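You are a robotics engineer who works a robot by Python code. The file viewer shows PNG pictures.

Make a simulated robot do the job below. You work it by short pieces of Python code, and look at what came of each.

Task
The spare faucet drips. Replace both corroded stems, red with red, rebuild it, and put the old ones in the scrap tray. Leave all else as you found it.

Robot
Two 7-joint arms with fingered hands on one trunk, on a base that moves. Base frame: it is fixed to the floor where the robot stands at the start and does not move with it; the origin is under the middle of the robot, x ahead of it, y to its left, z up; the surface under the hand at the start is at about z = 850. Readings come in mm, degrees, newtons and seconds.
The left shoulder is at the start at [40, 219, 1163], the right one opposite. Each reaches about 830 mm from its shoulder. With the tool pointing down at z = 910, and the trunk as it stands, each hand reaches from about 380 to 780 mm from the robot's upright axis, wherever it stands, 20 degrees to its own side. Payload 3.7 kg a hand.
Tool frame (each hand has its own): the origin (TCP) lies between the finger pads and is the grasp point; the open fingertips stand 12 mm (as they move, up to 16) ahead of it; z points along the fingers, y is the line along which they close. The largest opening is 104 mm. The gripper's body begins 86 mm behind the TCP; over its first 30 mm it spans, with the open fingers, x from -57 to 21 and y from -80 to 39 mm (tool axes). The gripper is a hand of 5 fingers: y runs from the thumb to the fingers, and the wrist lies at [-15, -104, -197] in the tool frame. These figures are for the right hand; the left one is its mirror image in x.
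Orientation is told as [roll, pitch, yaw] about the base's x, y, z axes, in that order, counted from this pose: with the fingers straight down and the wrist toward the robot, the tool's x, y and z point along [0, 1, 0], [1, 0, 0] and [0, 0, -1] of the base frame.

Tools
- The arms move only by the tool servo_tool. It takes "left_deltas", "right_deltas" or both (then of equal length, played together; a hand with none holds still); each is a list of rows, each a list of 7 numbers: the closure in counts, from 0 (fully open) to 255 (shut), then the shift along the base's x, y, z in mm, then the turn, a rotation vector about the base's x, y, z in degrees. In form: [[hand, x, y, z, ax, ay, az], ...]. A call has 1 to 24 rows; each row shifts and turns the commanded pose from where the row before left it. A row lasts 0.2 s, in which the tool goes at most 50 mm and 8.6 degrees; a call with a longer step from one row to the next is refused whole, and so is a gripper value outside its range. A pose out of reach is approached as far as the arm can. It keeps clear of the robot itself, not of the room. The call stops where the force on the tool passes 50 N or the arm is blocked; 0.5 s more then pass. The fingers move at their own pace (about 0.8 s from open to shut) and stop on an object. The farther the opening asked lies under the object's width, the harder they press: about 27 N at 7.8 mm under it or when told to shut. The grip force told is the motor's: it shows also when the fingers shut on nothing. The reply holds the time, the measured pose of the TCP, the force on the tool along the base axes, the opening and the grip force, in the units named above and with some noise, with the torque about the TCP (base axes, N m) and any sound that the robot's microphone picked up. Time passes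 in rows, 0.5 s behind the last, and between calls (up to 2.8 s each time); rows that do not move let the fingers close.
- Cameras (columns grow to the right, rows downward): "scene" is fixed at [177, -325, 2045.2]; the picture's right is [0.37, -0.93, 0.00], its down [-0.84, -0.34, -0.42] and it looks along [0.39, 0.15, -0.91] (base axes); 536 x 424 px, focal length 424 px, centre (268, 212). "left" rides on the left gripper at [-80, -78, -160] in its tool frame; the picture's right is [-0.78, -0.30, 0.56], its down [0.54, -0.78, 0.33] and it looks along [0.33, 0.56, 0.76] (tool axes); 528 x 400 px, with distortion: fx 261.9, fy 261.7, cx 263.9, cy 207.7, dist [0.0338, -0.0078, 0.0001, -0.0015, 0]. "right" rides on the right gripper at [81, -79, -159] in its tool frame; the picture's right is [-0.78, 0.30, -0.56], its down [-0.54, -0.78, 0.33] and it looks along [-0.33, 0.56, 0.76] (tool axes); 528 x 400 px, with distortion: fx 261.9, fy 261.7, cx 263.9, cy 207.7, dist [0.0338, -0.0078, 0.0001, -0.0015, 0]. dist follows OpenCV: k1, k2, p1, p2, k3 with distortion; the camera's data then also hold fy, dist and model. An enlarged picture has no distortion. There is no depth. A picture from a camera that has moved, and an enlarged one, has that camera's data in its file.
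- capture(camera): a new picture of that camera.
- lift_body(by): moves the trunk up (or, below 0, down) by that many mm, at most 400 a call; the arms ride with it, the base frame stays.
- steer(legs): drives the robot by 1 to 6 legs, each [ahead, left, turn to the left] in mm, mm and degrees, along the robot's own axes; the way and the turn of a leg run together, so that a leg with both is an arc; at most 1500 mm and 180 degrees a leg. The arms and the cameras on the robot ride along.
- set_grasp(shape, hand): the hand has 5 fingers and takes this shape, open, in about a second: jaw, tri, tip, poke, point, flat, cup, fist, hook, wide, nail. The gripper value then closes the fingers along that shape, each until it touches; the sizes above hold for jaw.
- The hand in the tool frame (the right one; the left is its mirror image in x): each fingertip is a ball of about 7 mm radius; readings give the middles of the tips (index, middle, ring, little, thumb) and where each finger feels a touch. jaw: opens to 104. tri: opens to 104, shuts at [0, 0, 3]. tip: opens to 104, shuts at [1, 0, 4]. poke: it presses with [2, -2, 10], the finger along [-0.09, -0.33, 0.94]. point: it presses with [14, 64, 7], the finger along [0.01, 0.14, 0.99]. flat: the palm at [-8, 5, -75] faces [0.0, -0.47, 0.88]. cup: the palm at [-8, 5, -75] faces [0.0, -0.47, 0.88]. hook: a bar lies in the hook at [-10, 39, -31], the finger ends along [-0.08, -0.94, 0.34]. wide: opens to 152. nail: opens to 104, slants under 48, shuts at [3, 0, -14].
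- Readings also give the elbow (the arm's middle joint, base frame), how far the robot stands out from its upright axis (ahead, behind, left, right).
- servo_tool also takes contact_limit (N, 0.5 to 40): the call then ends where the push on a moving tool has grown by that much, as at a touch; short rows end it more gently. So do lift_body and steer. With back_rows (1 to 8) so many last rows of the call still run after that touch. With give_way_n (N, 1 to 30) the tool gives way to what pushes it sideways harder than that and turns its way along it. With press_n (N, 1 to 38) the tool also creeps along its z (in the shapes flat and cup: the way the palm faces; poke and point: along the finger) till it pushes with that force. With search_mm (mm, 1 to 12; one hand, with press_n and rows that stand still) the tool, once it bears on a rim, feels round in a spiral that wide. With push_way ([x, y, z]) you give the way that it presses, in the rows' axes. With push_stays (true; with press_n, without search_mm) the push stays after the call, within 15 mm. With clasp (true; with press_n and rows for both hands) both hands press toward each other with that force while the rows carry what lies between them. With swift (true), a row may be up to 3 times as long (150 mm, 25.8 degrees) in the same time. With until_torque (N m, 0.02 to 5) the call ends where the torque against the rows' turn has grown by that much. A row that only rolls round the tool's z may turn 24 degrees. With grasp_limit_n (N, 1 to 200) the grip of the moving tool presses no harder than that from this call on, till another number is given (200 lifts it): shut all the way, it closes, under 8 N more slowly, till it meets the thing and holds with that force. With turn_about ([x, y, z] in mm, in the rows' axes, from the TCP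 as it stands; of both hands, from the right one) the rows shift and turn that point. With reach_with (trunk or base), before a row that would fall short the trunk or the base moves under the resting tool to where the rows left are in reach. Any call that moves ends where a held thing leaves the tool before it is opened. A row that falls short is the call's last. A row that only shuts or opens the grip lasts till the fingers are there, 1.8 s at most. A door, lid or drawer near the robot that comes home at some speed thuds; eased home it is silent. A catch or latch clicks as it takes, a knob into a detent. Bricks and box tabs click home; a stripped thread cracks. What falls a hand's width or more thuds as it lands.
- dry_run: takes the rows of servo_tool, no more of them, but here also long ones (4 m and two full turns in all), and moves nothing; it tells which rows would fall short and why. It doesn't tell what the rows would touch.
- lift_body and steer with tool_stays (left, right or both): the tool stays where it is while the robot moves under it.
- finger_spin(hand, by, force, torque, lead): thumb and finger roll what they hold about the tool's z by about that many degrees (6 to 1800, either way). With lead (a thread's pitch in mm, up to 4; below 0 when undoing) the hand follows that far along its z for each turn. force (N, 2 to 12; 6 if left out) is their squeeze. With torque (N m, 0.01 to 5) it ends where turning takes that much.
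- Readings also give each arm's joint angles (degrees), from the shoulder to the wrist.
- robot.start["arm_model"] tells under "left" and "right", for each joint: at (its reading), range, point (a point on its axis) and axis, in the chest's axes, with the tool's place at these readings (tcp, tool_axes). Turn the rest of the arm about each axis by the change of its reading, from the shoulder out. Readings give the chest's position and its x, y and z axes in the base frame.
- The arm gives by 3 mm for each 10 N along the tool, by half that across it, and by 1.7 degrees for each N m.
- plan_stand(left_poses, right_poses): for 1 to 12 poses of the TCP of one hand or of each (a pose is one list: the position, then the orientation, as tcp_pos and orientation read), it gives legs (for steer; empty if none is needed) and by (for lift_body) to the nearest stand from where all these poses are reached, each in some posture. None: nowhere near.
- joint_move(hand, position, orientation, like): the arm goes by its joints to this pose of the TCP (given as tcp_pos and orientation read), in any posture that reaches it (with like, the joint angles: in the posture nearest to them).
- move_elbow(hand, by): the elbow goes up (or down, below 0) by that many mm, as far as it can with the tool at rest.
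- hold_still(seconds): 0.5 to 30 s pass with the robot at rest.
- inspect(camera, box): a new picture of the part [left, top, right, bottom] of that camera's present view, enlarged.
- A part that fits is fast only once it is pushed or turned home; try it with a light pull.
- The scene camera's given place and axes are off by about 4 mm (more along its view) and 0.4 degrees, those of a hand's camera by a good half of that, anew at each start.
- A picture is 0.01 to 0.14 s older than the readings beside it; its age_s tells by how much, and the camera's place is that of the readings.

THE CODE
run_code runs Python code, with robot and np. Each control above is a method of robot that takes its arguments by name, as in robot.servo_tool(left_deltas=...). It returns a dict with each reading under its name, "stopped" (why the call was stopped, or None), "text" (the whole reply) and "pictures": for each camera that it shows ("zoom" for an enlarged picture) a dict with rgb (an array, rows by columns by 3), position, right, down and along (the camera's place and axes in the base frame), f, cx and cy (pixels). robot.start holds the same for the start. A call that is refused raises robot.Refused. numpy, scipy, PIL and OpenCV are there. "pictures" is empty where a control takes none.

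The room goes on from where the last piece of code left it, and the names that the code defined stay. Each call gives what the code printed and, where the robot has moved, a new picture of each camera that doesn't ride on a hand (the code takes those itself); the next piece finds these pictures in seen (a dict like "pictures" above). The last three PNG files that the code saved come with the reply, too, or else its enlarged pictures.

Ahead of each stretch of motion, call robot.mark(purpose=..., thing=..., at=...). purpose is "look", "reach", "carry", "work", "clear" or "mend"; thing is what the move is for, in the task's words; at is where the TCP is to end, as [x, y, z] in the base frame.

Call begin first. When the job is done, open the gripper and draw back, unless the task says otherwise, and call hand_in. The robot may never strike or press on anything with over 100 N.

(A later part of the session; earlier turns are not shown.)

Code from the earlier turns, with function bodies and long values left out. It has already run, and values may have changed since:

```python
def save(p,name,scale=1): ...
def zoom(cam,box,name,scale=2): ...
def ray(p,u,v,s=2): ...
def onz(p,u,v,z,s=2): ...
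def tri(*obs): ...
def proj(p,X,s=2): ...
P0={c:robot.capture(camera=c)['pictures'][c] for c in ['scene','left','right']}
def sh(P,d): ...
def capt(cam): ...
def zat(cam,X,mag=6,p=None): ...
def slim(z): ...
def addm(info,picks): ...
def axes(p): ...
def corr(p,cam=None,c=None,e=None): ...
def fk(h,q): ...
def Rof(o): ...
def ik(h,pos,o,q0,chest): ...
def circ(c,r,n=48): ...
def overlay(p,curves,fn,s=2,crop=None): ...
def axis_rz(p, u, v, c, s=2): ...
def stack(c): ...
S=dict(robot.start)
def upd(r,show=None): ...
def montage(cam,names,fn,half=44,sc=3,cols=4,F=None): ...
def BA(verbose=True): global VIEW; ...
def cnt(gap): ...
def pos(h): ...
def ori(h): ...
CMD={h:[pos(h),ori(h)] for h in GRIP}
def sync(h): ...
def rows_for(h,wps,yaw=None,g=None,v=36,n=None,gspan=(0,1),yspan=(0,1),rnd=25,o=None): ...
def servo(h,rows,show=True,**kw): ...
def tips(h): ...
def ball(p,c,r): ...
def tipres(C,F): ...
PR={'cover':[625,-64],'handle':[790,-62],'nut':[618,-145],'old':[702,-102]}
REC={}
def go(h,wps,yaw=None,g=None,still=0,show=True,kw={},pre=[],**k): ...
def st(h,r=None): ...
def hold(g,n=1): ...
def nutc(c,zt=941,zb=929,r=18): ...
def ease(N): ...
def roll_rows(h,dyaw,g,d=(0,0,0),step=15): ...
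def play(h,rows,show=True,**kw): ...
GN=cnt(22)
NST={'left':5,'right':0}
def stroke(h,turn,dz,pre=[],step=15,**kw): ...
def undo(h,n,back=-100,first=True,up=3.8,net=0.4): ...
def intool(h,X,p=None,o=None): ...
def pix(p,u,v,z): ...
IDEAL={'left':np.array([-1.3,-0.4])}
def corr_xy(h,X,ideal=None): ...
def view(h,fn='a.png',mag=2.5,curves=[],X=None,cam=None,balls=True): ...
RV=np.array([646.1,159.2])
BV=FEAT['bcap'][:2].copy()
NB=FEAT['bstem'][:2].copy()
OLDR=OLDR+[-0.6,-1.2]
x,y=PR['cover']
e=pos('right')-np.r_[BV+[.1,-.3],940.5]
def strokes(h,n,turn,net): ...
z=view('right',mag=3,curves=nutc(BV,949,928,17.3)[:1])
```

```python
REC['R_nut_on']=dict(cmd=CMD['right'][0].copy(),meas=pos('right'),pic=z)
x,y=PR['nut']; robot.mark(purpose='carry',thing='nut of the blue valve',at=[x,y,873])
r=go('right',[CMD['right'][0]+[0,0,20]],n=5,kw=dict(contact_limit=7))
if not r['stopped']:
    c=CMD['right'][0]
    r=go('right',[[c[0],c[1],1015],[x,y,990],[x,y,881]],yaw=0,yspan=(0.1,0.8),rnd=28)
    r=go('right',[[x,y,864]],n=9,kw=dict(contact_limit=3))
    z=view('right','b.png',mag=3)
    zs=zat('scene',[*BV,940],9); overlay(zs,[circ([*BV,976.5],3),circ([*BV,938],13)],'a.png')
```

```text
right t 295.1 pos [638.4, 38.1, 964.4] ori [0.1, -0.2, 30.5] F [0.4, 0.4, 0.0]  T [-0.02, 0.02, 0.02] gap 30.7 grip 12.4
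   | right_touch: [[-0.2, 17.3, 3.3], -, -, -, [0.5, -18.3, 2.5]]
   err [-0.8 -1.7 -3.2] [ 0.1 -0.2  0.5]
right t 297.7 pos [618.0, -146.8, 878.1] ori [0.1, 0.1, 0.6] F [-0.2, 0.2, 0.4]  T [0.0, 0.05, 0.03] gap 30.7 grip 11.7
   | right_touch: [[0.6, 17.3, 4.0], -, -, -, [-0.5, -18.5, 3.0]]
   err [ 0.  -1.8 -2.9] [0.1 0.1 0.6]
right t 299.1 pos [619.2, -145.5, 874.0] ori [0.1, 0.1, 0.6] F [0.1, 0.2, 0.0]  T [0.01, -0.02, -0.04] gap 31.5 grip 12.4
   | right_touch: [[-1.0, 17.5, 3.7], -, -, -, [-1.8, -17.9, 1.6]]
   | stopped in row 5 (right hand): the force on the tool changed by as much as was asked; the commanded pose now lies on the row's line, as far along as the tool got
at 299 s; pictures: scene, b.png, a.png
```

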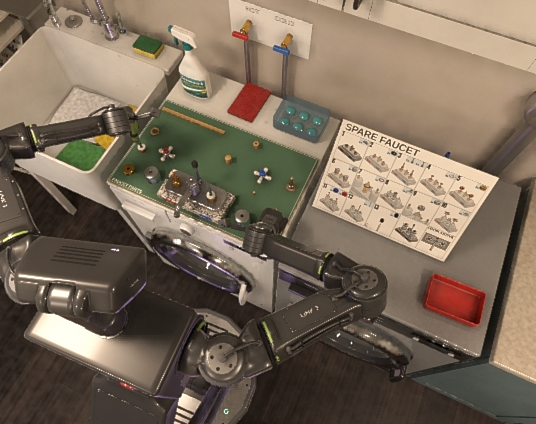

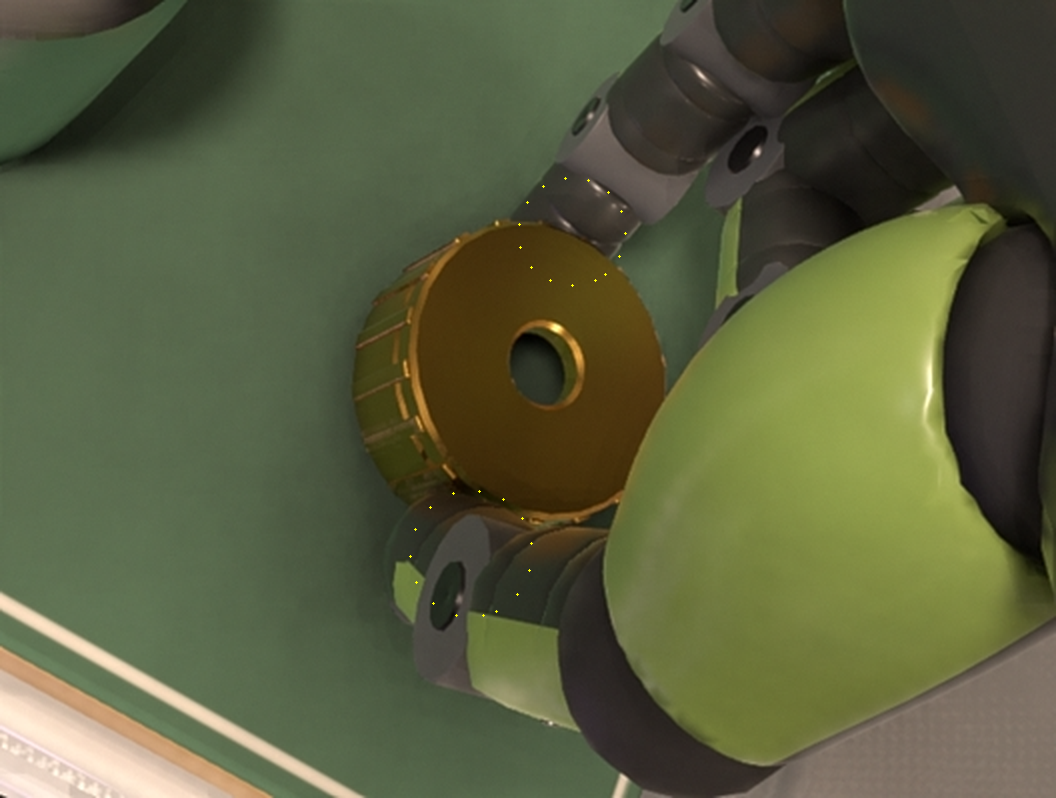

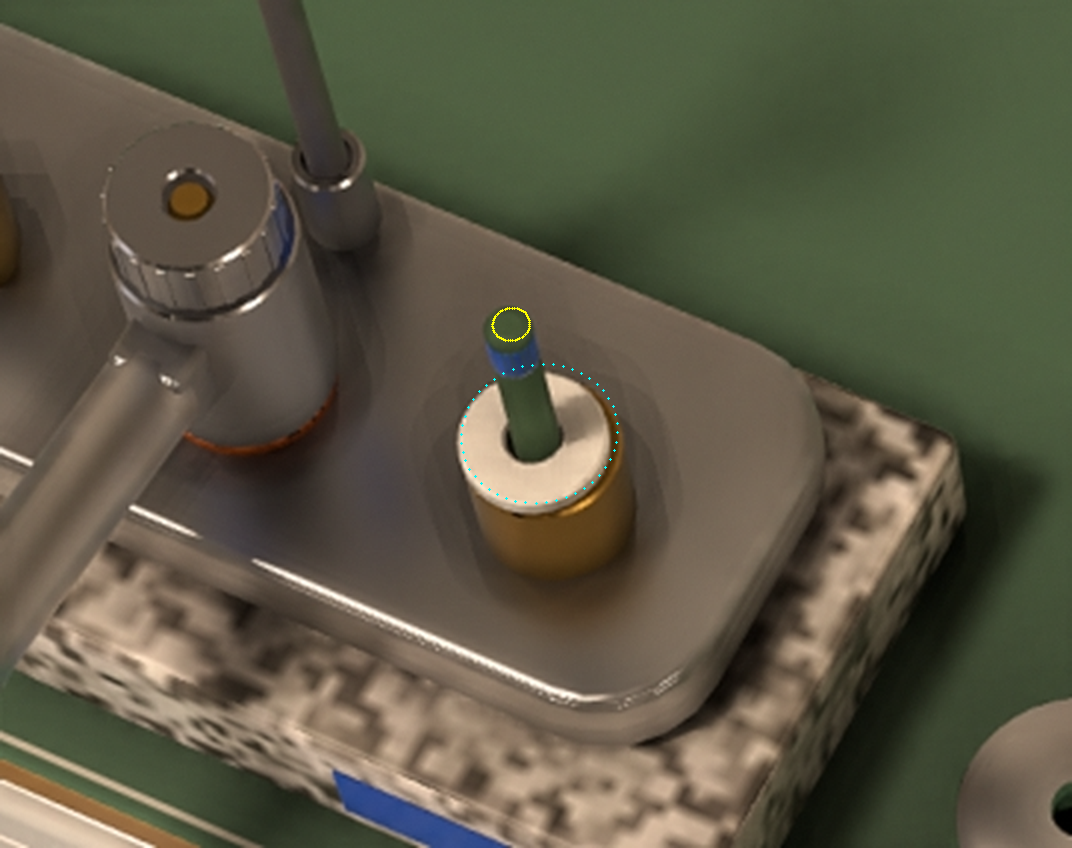

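```python
REC['R_nut_park']=dict(cmd=CMD['right'][0].copy(),meas=pos('right'),pic=z)
robot.mark(purpose='clear',thing='nut of the blue valve',at=[x,y,920])
play('right',[[cnt(44),0,0,0.5,0,0,0]],show=False)
robot.mark(purpose='reach',thing='corroded blue stem',at=[*BV,961])
r=go('right',[[x,y,985],[BV[0],BV[1]-40,1012],[BV[0],BV[1],1012],[BV[0],BV[1],985]],g=cnt(20),gspan=(0.3,0.9),rnd=40)
r=go('right',[[BV[0],BV[1],961]],n=4)
z=view('right',mag=4,curves=[circ([*BV,976.5],3),circ([*BV,937],12.7)])
IDEAL['right']=np.array([0.3,-0.5]); corr_xy('right',[*BV,958]); print(S['right_fingertips'])
```

```text
right t 303.4 pos [638.8, 38.2, 985.3] ori [0.0, 0.0, 0.5] F [0.0, 0.3, 0.0]  T [-0.01, -0.02, -0.02] gap 17.9 grip 0.0
   err [-0.7 -1.1  0.3] [0.  0.  0.5]
right t 304.5 pos [637.2, 40.9, 959.4] ori [0.1, -0.1, 0.5] F [0.3, 0.2, 0.2]  T [0.02, 0.0, 0.0] gap 17.9 grip 0.1
   err [-2.3  1.6 -1.6] [ 0.1 -0.1  0.5]
   in tool [-1.6  2.3  1.4] move [ 2.8 -1.9  0. ]
[[0.2, 16.3, 4.4], [-7.9, -4.0, -48.3], [-25.0, -7.2, -56.1], [-37.0, -8.4, -62.3], [0.3, -18.2, 2.8]]
at 305 s; pictures: scene, a.png
```

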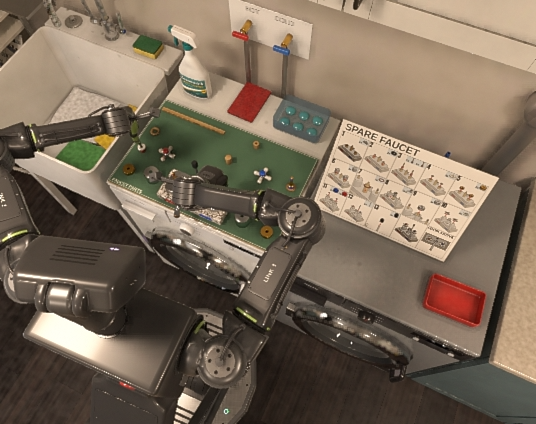

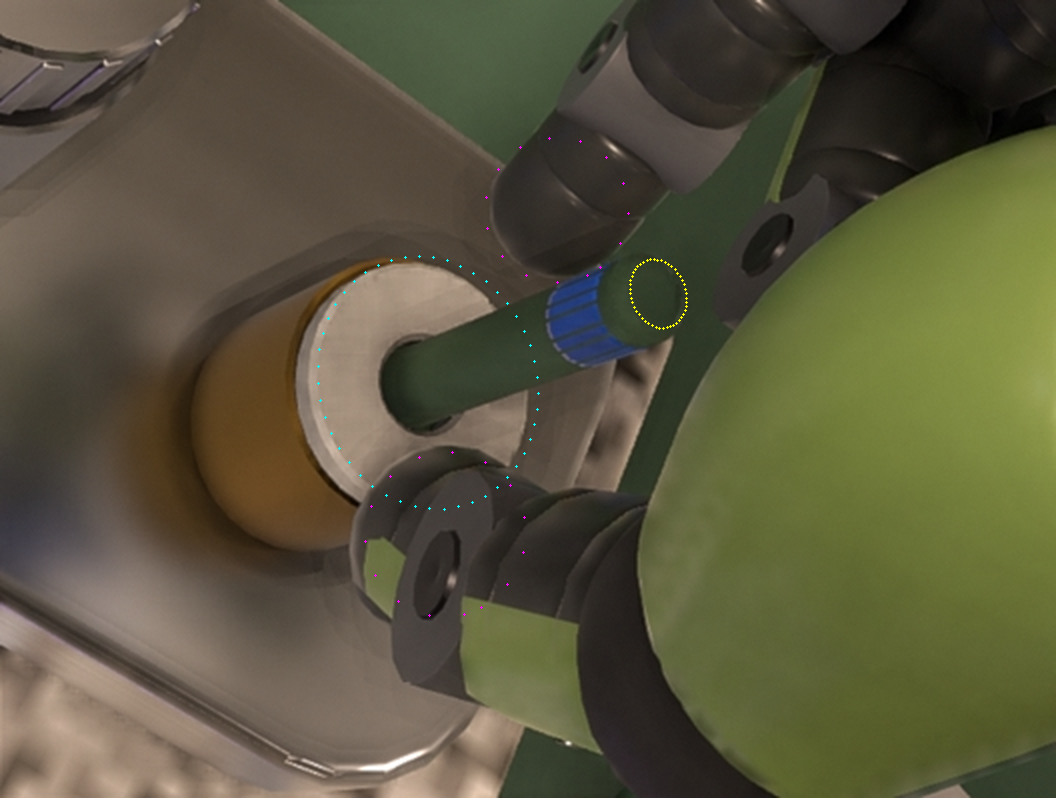

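```python
def centre(h,X,g,tol=(0.9,1.6),gain=0.55,tries=3,ideal=None):
    ideal=IDEAL[h] if ideal is None else np.array(ideal)
    for i in range(tries):
        t=intool(h,X)[:2]-ideal
        if abs(t[0])<tol[0] and abs(t[1])<tol[1]: break
        d=(Rof(ori(h))@np.r_[t,0])*gain
        play(h,[[g,float(d[0]),float(d[1]),0,0,0,0]],show=False); print('  centre',t,'->',intool(h,X)[:2]-ideal)
    t=intool(h,X)[:2]-ideal; return abs(t[0])<tol[0]+.4
ok=centre('right',[BV[0],BV[1]+.3,958],cnt(15))
if ok:
    r=play('right',hold(255,2),grasp_limit_n=10); print(S['right_fingertips'])
z=view('right',mag=4,curves=[circ([*BV,976.5],3),circ([*BV,937],12.7)])
```

```text
centre [-1.6  2.8] -> [0.7 0.4]
right t 306.7 pos [639.5, 38.7, 957.9] ori [0.1, -0.1, 0.5] F [-0.4, -0.9, -0.3] ('mean', [0.17, -0.22, 0.11]) T [0.0, 0.01, -0.01] gap 11.4 grip 10.1
   | right_touch: [[0.8, 4.4, 2.8], -, -, -, [1.1, -4.4, 1.8]]
[[1.3, 8.1, 2.9], [-8.6, -3.3, -54.1], [-23.3, -7.5, -62.9], [-36.4, -8.1, -67.5], [0.5, -9.8, 1.9]]
at 307 s; pictures: scene, a.png
```

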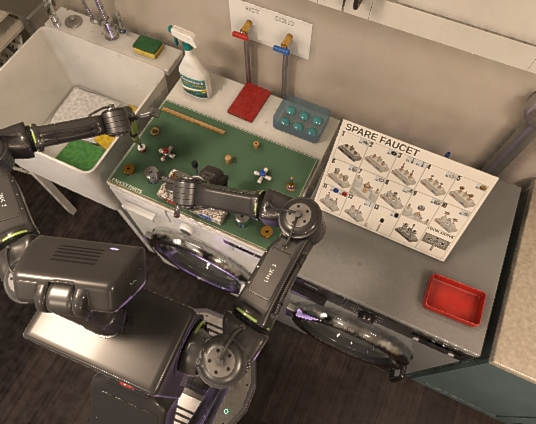

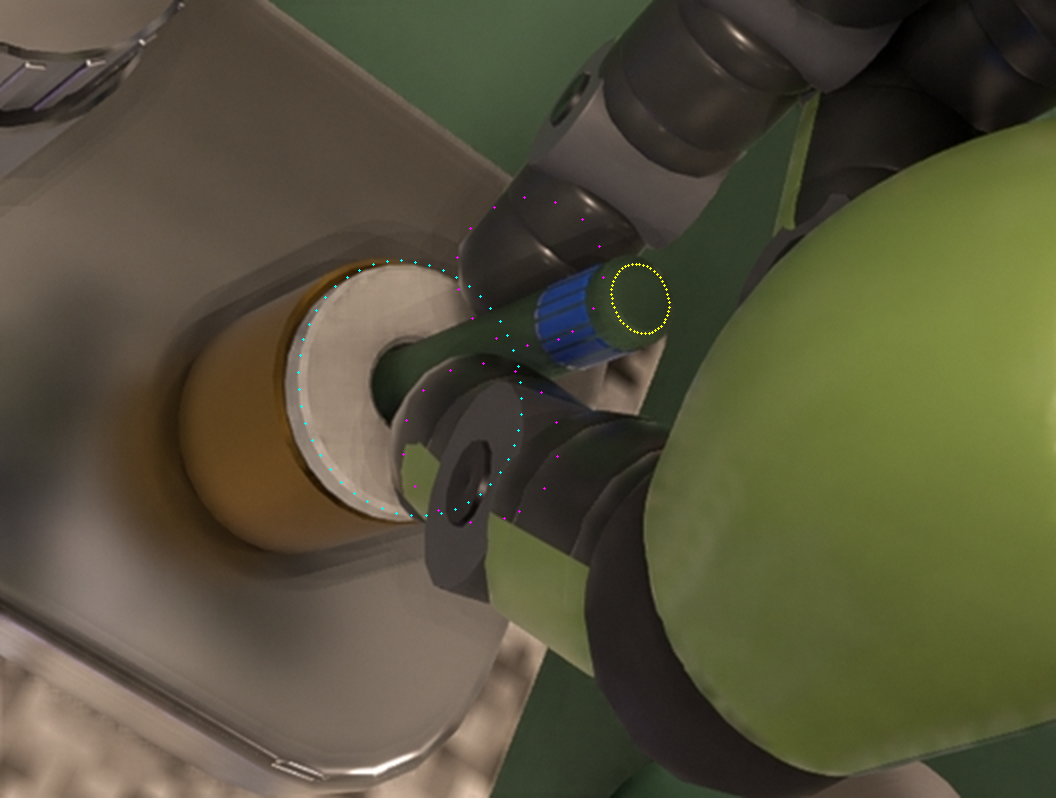

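```python
REC['R_stem_on']=dict(cmd=CMD['right'][0].copy(),meas=pos('right'),pic=z)
x,y=PR['old']; robot.mark(purpose='carry',thing='corroded blue stem with its washer',at=[x,y,906])
r=go('right',[CMD['right'][0]+[0,0,30]],n=7,kw=dict(contact_limit=8))
z=view('right','b.png',mag=3,X=pos('right')-[0,0,25],curves=[circ([*BV,932.5],13.3),circ([*BV,932.5],9.8)])
REC['R_stem_out']=dict(cmd=CMD['right'][0].copy(),meas=pos('right'),pic=z)
if not r['stopped']:
    c=CMD['right'][0]
    r=go('right',[c+[2,-5,10],[x,y,990],[x,y,917]],rnd=45,v=32)
    r=go('right',[[x,y,897]],n=10,kw=dict(contact_limit=2.5))
    z=view('right',mag=3,X=pos('right')-[0,0,20])
```

```text
right t 308.9 pos [640.9, 38.3, 990.0] ori [0.1, 0.0, 0.5] F [1.0, 0.2, -0.1]  T [0.02, 0.0, -0.03] gap 11.4 grip 10.5
   | right_touch: [[0.4, 3.8, 3.4], -, -, -, [1.3, -3.9, 2.1]]
   err [-0.1 -0.2 -1. ] [0.1 0.  0.5]
right t 310.8 pos [702.7, -102.1, 916.8] ori [0.1, 0.0, 0.5] F [0.1, 0.3, -0.4]  T [-0.02, 0.02, -0.01] gap 11.3 grip 10.1
   | right_touch: [[1.8, 4.4, 3.1], -, -, -, [1.2, -3.5, 2.2]]
   err [ 0.7 -0.1 -0.2] [0.1 0.  0.5]
right t 312.7 pos [701.6, -100.1, 906.8] ori [0.1, 0.0, 0.5] F [-0.6, 0.1, 1.3]  T [0.01, 0.0, 0.0] gap 11.4 grip 9.9
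   | right_touch: [[1.5, 4.6, 3.4], -, -, -, [0.9, -3.5, 2.0]]
   | stopped in row 7 (right hand): the force on the tool changed by as much as was asked; the commanded pose now lies on the row's line, as far along as the tool got
at 313 s; pictures: scene, b.png, a.png
```

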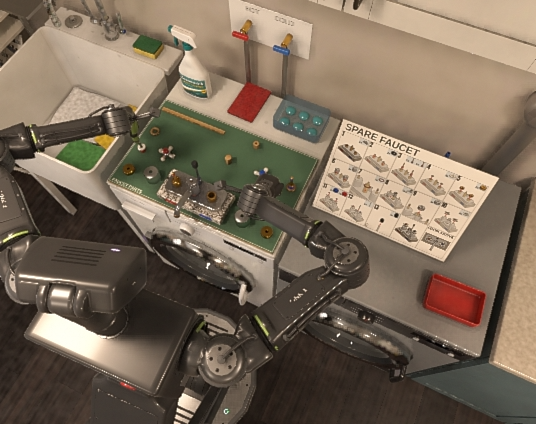

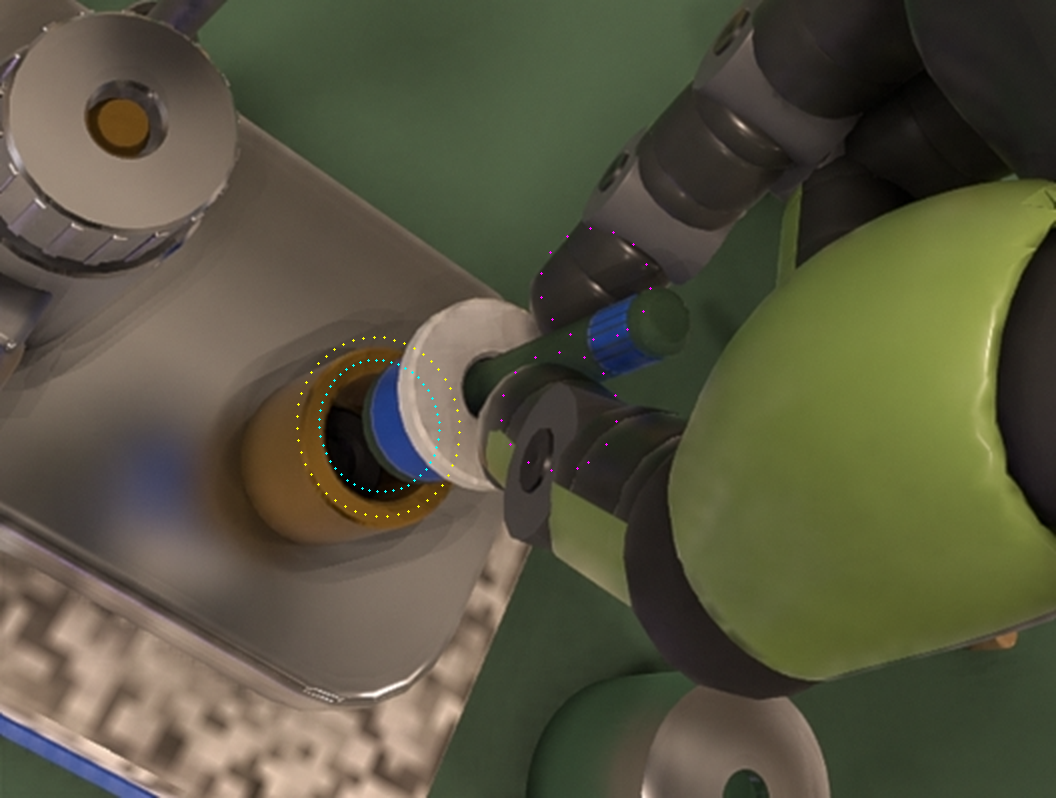

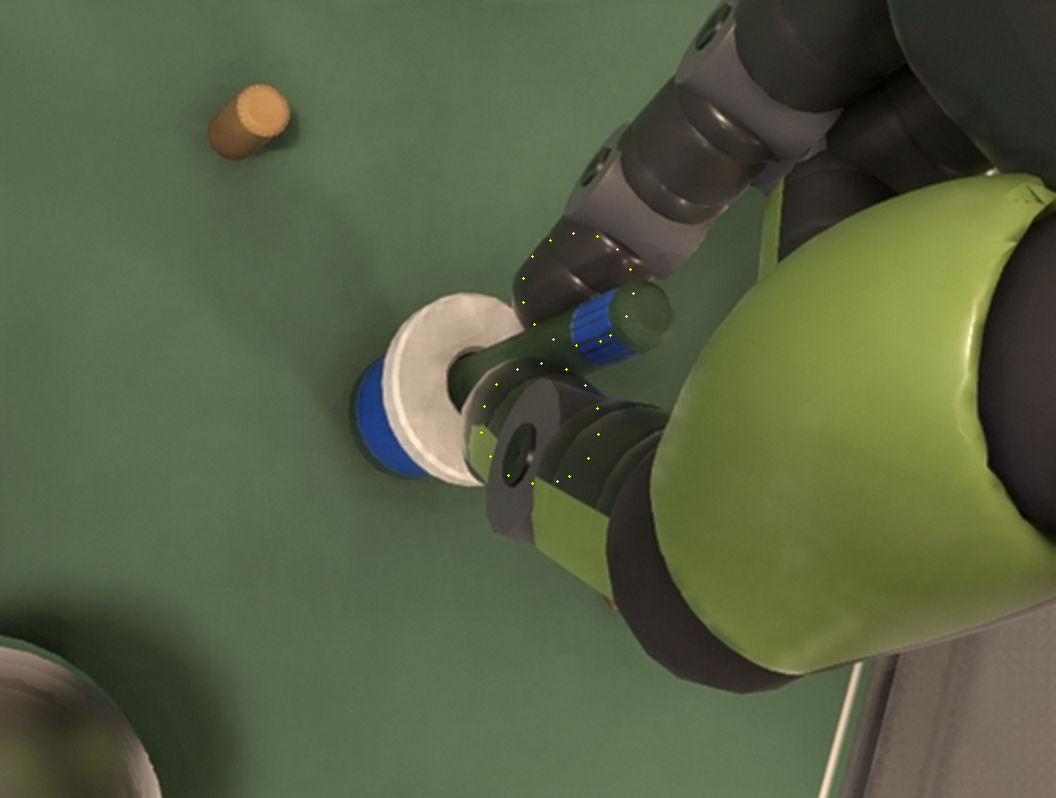

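```python
robot.mark(purpose='clear',thing='corroded blue stem',at=[x,y,950])
r=play('right',hold(cnt(24)))
z=view('right',mag=3,X=pos('right')-[0,0,20]); REC['R_old_park']=dict(cmd=CMD['right'][0].copy(),meas=pos('right'),pic=z)
for k in P0: P0[k]['cam']=k
print('TL',tri((corr(P0['scene']),2*345,2*119),(corr(P0['right']),686,241)))
print('BL',tri((corr(P0['scene']),2*313,2*206),(corr(P0['right']),476,455)),onz(corr(P0['scene']),313,206,852,1))
print('BR',onz(corr(P0['scene']),446,260,852,1))
for zz in (950,1000,1050): print(onz(corr(P0['scene']),345,119,zz,1),onz(corr(P0['scene']),497,178,zz,1))
p=capt('right'); save(p,'b.png',2)
```

```text
right t 314.0 pos [701.5, -100.1, 906.3] ori [0.1, 0.0, 0.5] F [-0.2, 0.0, -0.3] ('mean', [-0.22, -0.05, 0.45]) T [0.01, -0.01, 0.0] gap 22.7 grip 0.1
TL (array([ 910.5, -255.9, 1112.2]), array([0.7, 0.7]))
BL (array([ 758.9, -244.9,  849.2]), array([0.8, 0.8])) [ 758.3 -245.   852. ]
BR [ 737.8 -668.6  852. ]
[1038.2 -244.5  950. ] [1001.5 -728.1  950. ]
[ 998.6 -248.1 1000. ] [ 963.6 -709.7 1000. ]
[ 959.1 -251.8 1050. ] [ 925.7 -691.3 1050. ]
at 314 s; pictures: scene, a.png, b.png
```

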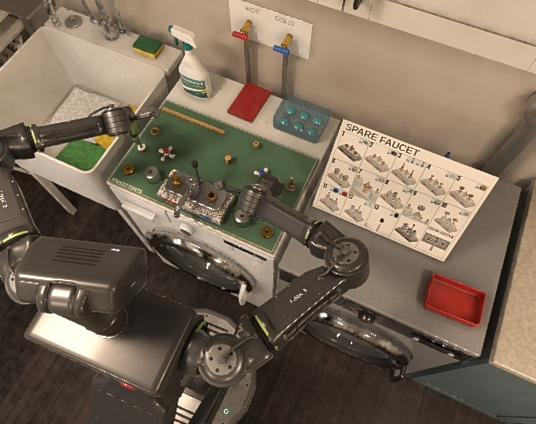

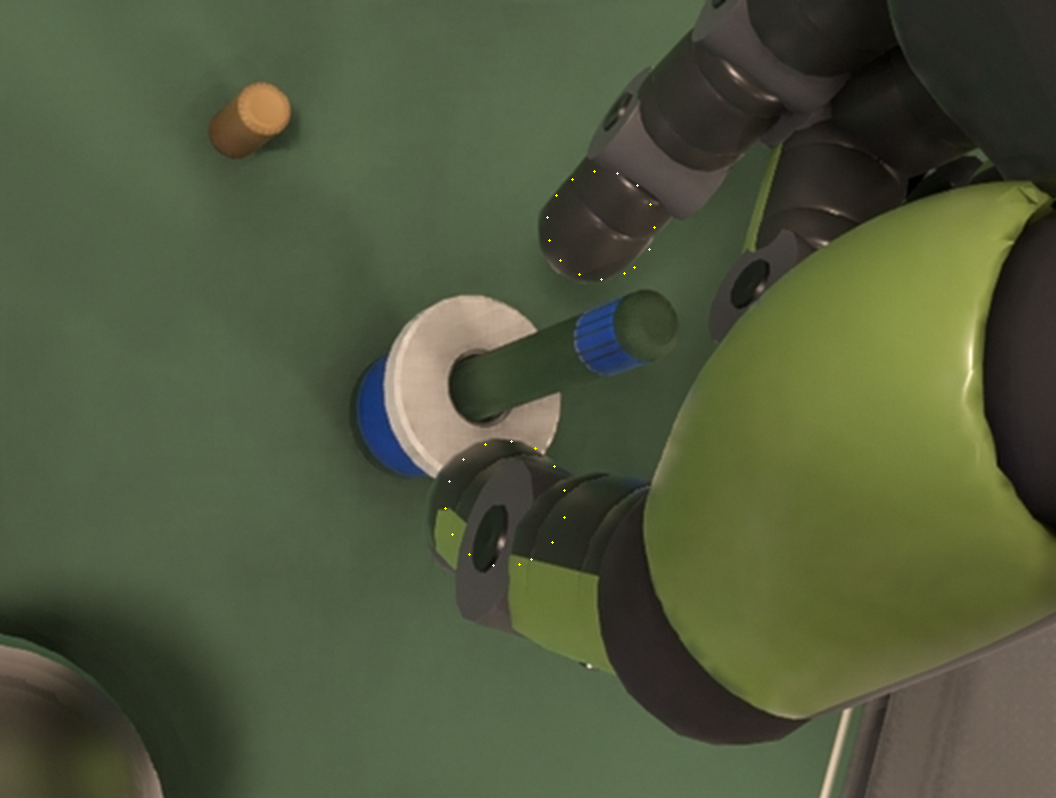

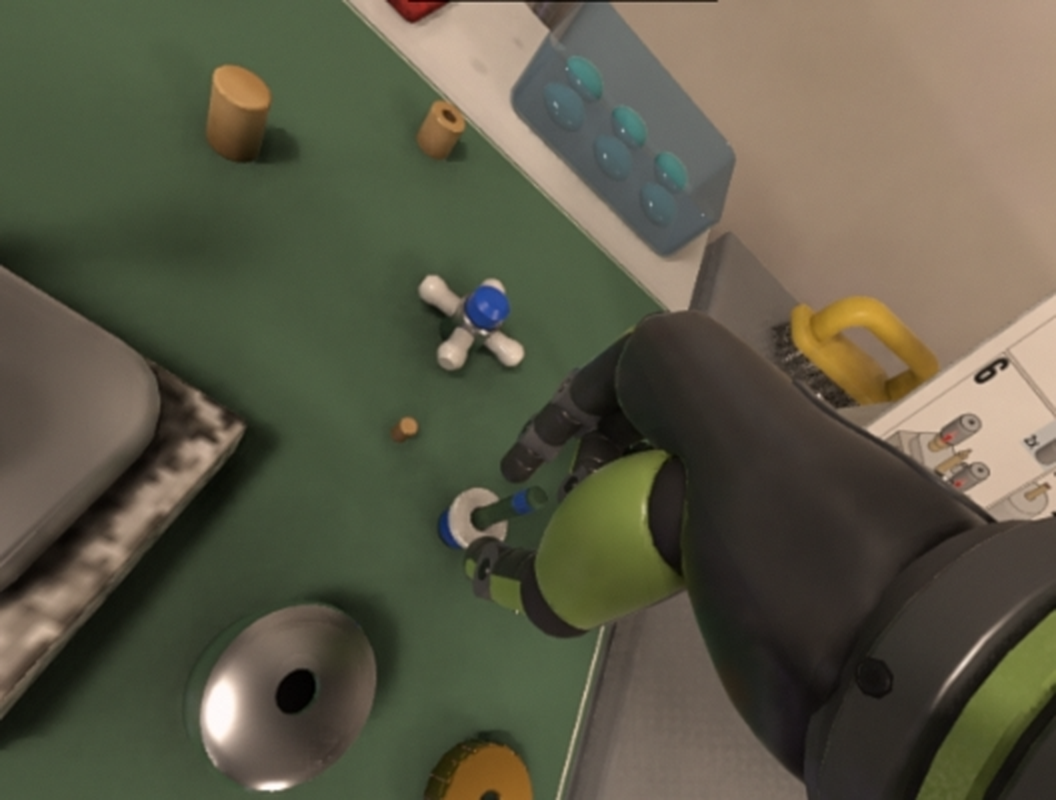

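```python
OLDB=(pix(z,652,322,924.4)[:2]+pix(z,481,385,885.5)[:2])/2; print(pix(z,652,322,924.4),pix(z,481,385,885.5))
robot.mark(purpose='reach',thing='new blue stem',at=[*NB,907])
r=go('right',[[x,y,958],[*NB,958],[*NB,935]],rnd=20,v=28,g=cnt(20))
r=go('right',[[*NB,907]],n=4)
z=view('right',mag=4,curves=[circ([*NB,924.4],3),circ([*NB,882],9.2)])
```

```text
[699.7 -99.1 924.4] [699.9 -98.9 885.5]
right t 315.9 pos [790.1, -157.1, 934.8] ori [0.1, 0.0, 0.5] F [-0.2, -0.4, -0.4]  T [0.0, 0.0, 0.0] gap 20.0 grip 0.0
   err [ 1.   2.2 -0.2] [0.1 0.  0.5]
right t 316.9 pos [789.6, -160.5, 907.6] ori [0.1, 0.0, 0.5] F [0.0, -0.4, -0.5]  T [0.01, 0.02, -0.01] gap 20.0 grip 0.0
   err [ 0.5 -1.2  0.6] [0.1 0.  0.5]
at 317 s; pictures: scene, a.png
```

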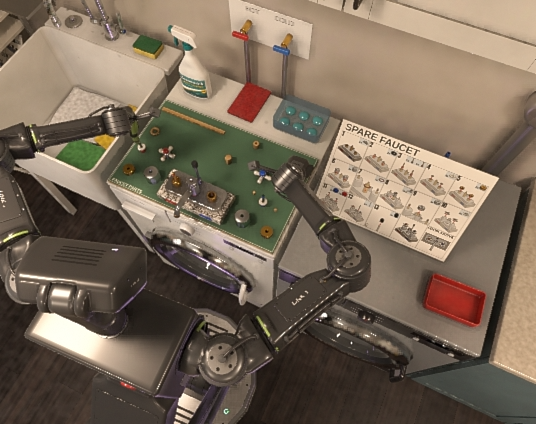

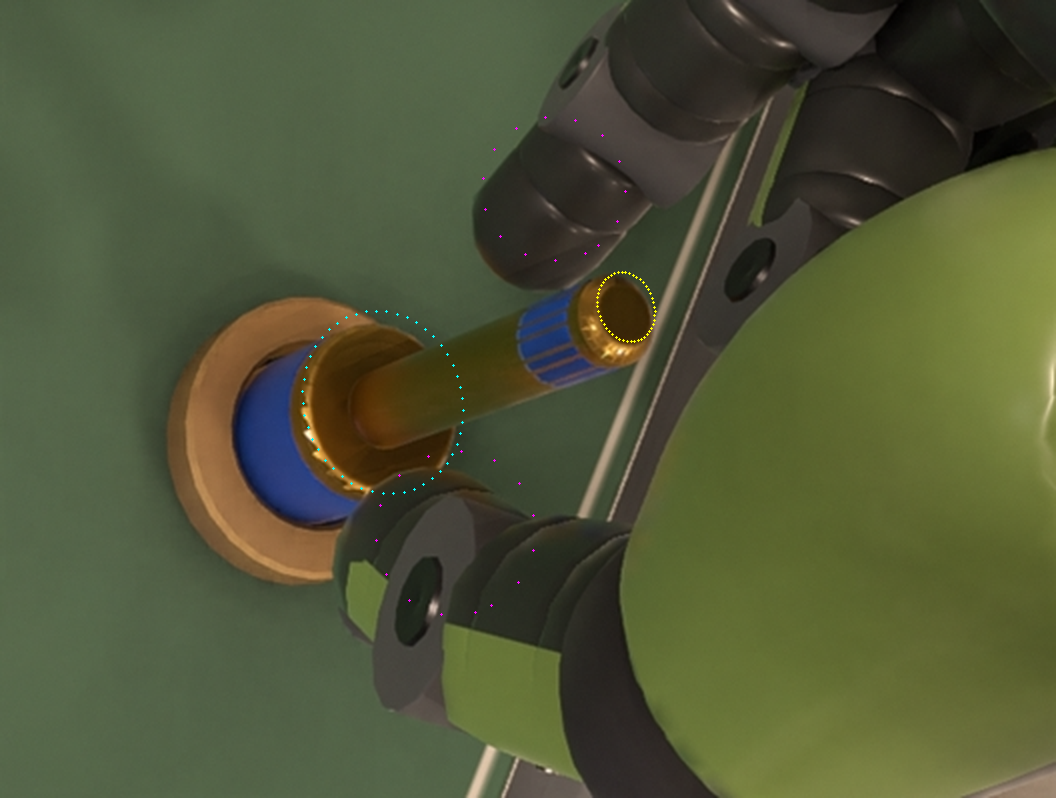

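```python
Xb=pix(z,627,310,924.4); print(intool('right',Xb))
r=play('right',[[cnt(13),0,0.25,0,0,0,0]]+hold(255,2),grasp_limit_n=7); print(S['right_fingertips'])
z=view('right',mag=4,curves=[circ(Xb,3),circ([*Xb[:2],882],9.2)])
```

```text
[  1.1  -0.8 -16.8]
right t 319.2 pos [790.0, -160.1, 907.6] ori [0.1, -0.1, 0.5] F [-0.8, 0.1, 1.0] ('mean', [0.34, 0.27, 0.21]) T [0.03, -0.02, 0.01] gap 10.3 grip 6.6
   | right_touch: [[1.1, 2.1, 3.2], -, -, -, [1.5, -3.8, 2.5]]
[[1.4, 7.8, 2.8], [-7.9, -3.1, -57.5], [-25.3, -7.4, -63.6], [-36.2, -6.9, -69.3], [-0.9, -10.0, 2.3]]
at 319 s; pictures: scene, a.png
```

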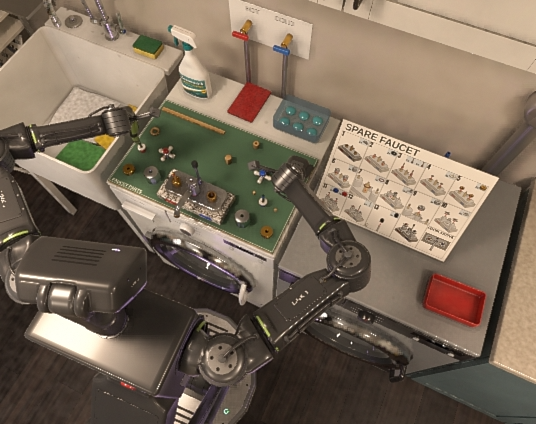

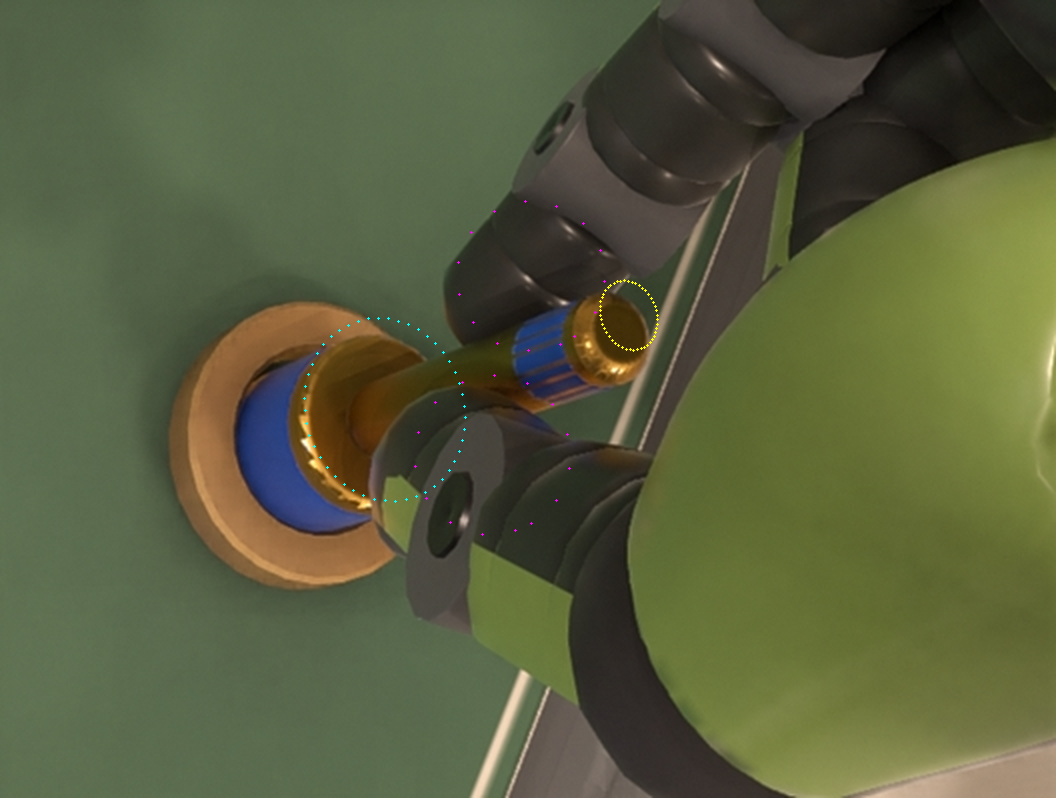

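```python
off=Xb[:2]-pos('right')[:2]; tg=BV-off; c=CMD['right'][0]; print(off)
robot.mark(purpose='carry',thing='new blue stem',at=[*tg,960])
r=go('right',[c+[0,0,16]],n=4,kw=dict(grasp_limit_n=9))
if not r['stopped'] and S['right_grasp_force']>5:
    r=go('right',[[c[0],c[1],1005],[tg[0],tg[1],1008],[tg[0],tg[1],984]],rnd=50,v=32)
zt=pos('right')[2]
z=view('right','b.png',mag=4,X=[*BV,955],curves=[circ([*BV,932.5],13.3),circ([*BV,932.5],9.8),circ([*BV,zt-45.5],9.2),circ([*BV,zt-25.5],9.2),circ([*BV,zt+17],3)],balls=False)
zs=zat('scene',[*BV,940],12); overlay(zs,[circ([*BV,932.5],9.8),circ([*BV,zt-45.5],9.2)],'a.png')
```

```text
[-1.2  0.7]
right t 320.2 pos [789.0, -159.9, 922.9] ori [0.1, -0.1, 0.5] F [0.5, 0.0, -0.1]  T [0.01, 0.01, 0.01] gap 8.8 grip 9.3
   | right_touch: [[1.5, 2.5, 2.6], -, -, -, [0.9, -3.9, 2.6]]
   err [-0.1 -0.8 -0.1] [ 0.1 -0.1  0.5]
right t 323.1 pos [640.1, 37.5, 982.8] ori [0.1, 0.0, 0.5] F [-0.4, 0.3, -0.7]  T [0.0, -0.02, -0.01] gap 7.9 grip 8.7
   | right_touch: [[0.7, 4.0, 2.4], -, -, -, [1.5, -5.0, 2.0]]
   err [-0.5 -1.2 -1.2] [0.1 0.  0.5]
at 323 s; pictures: scene, b.png, a.png
```

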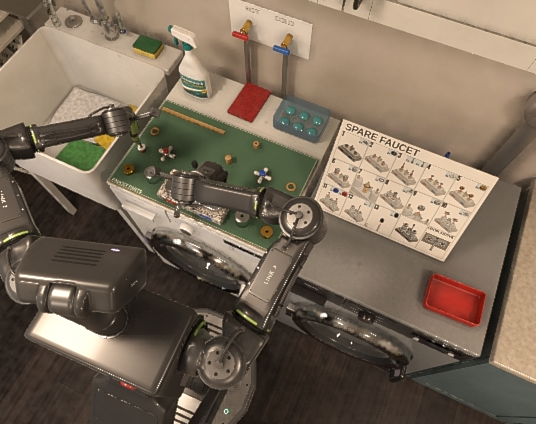

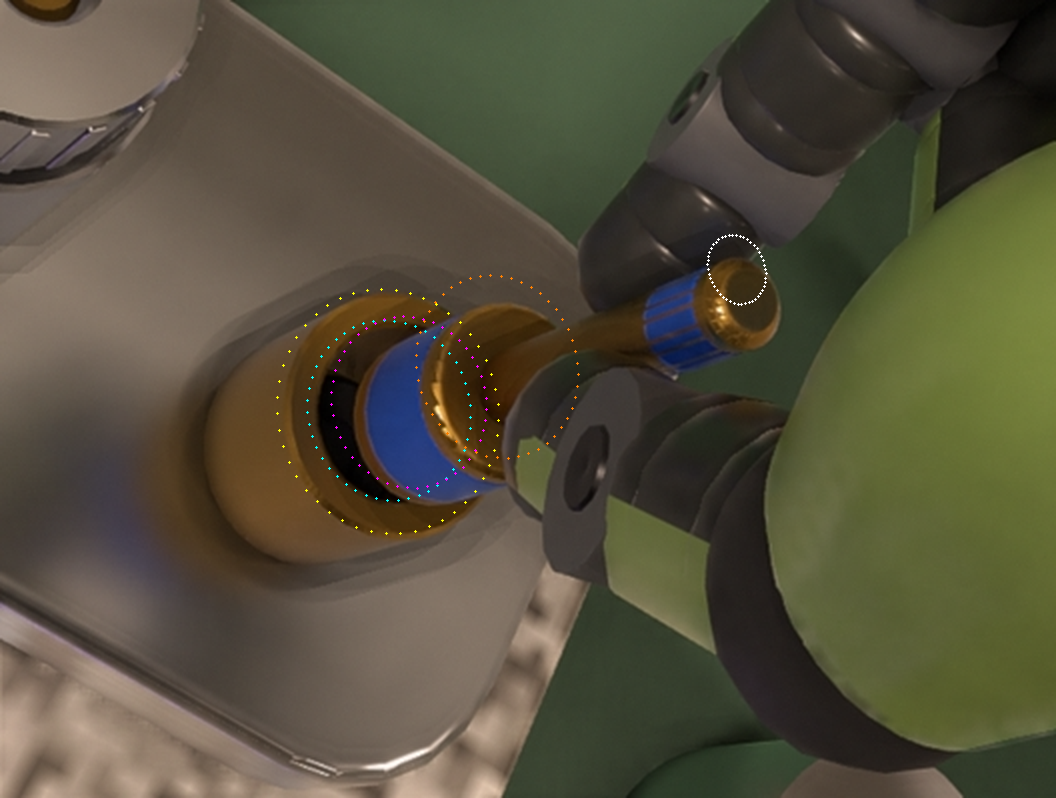

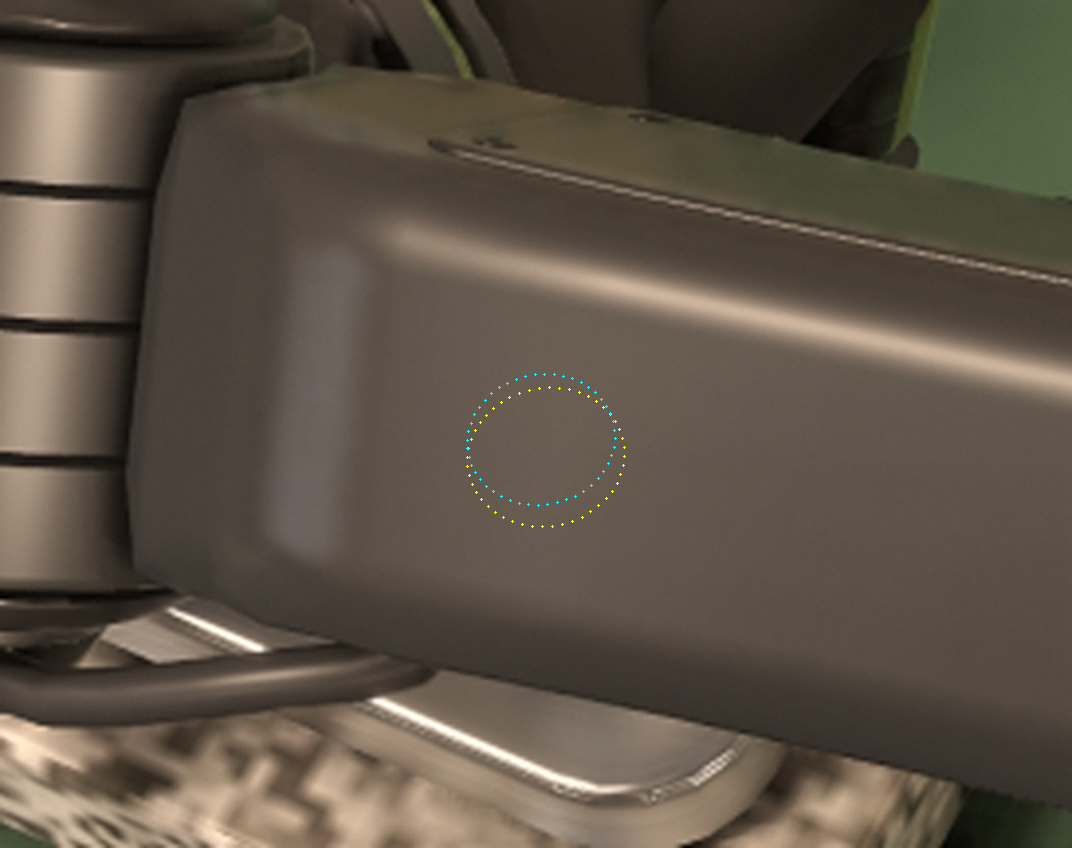

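```python
robot.mark(purpose='work',thing='new blue stem (into its valve)',at=[*tg,959])
p0=pos('right')
r=play('right',[[255,0.3,1.2,-1.5,0,0,0]]); dd=pos('right')-p0; print(dd)
rest=np.array([0.5,2.0])-dd[:2]; print(rest)
if np.linalg.norm(rest)<1.3:
    r=go('right',[CMD['right'][0]+[0.3*rest[0],0.3*rest[1],-29]],n=12,kw=dict(contact_limit=4))
zt=pos('right')[2]
z=view('right','b.png',mag=4,X=[*BV,955],curves=[circ([*BV,932.5],13),circ([*BV,zt-45.5],9.),circ([*BV,976.5],3)],balls=False)
```

```text
right t 323.7 pos [638.2, 38.9, 980.9] ori [0.1, 0.0, 0.5] F [-0.2, -0.8, -1.0]  T [-0.02, 0.01, 0.01] gap 7.9 grip 8.8
   | right_touch: [[1.2, 4.1, 3.6], -, -, -, [1.0, -3.3, 1.7]]
[-1.9  1.4 -1.9]
[2.4 0.6]
at 324 s; pictures: scene, b.png
```

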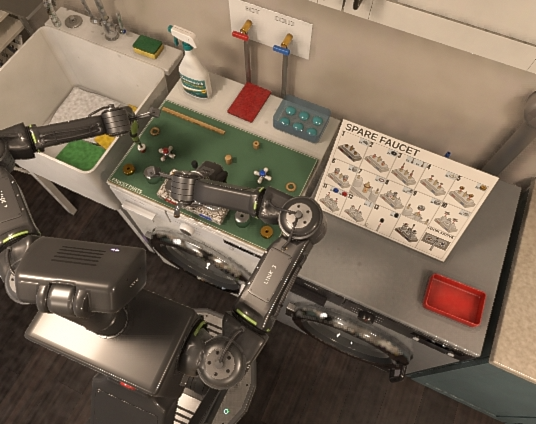

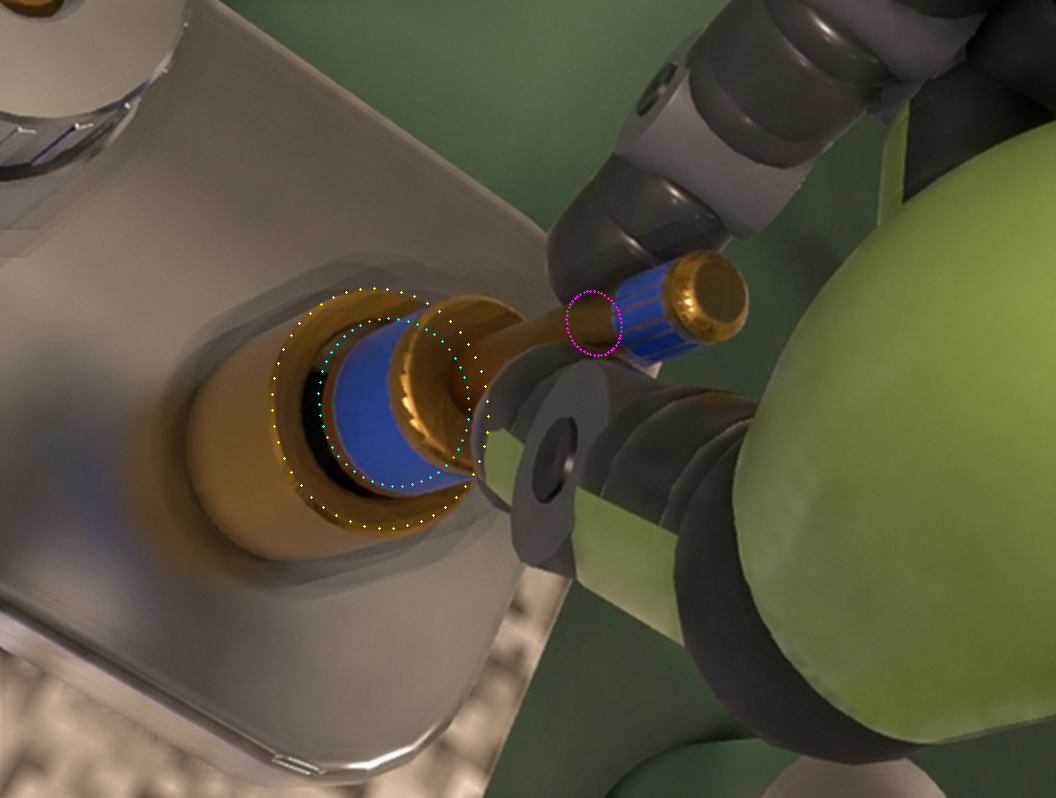

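```python
r=go('right',[CMD['right'][0]+[0,0,-29]],n=12,kw=dict(contact_limit=4))
z=view('right','b.png',mag=4,X=[*BV,955],curves=[circ([*BV,932.5],13),circ([*BV,976.5],3)],balls=False)
```

```text
right t 326.2 pos [642.6, 41.0, 960.7] ori [0.1, 0.0, 0.5] F [-0.4, -0.8, 1.8]  T [-0.02, 0.04, 0.01] gap 8.0 grip 9.2
   | right_touch: [[1.3, 3.0, 3.3], -, -, -, [1.3, -3.8, 2.1]]
   | stopped in row 10 (right hand): the force on the tool changed by as much as was asked; the commanded pose now lies on the row's line, as far along as the tool got
at 326 s; pictures: scene, b.png
```

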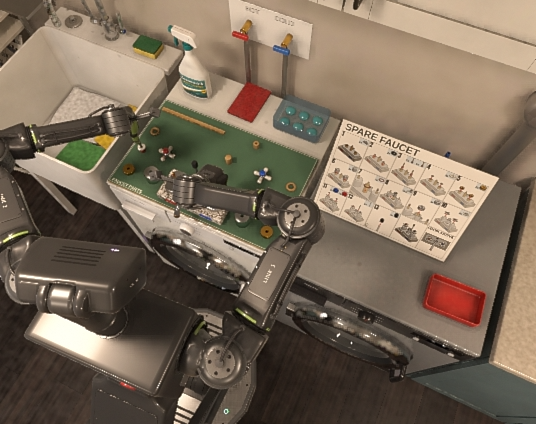

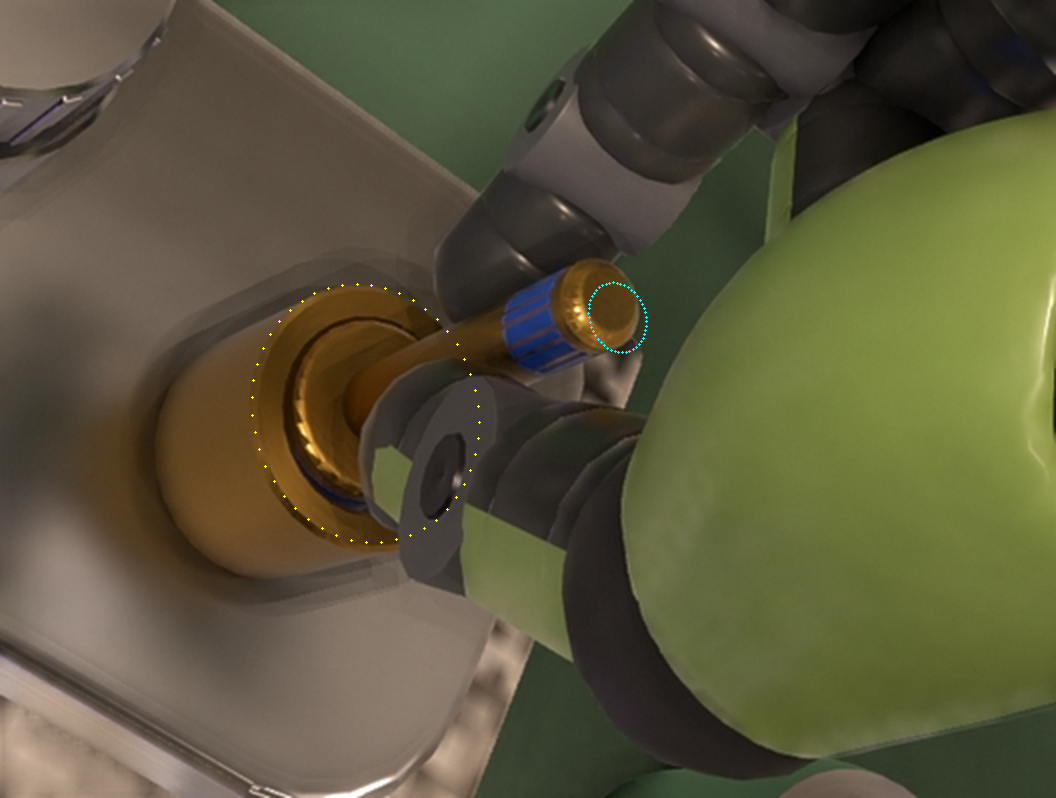

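```python
robot.mark(purpose='clear',thing='new blue stem',at=[*OLDB,960])
r=play('right',hold(cnt(26)),show=False)
z=view('right','b.png',mag=4,X=[*BV,955],curves=[circ([*BV,932.5],13),circ([*BV,976.5],3)],balls=False)
c=CMD['right'][0]
r=go('right',[[c[0],c[1]-2,1020],[*OLDB,1010],[*OLDB,960]],g=cnt(60),gspan=(0.2,1),rnd=30)
zs=zat('scene',[*((RV+BV)/2),940],7); overlay(zs,[circ([*RV,976.5],3),circ([*BV,976.5],3)],'a.png')
z=view('left','c.png',mag=4,X=[*OLDR,905],curves=[circ([*OLDR,924.4],3),circ([*OLDR,885.5],12.6)])
```

```text
right t 329.6 pos [698.4, -99.7, 963.6] ori [0.1, 0.0, 0.6] F [-0.7, 0.2, 0.2]  T [0.03, -0.01, 0.02] gap 59.1 grip 0.2
   err [-1.4 -0.7  3.6] [0.1 0.  0.6]
at 330 s; pictures: scene, b.png, a.png, c.png
```

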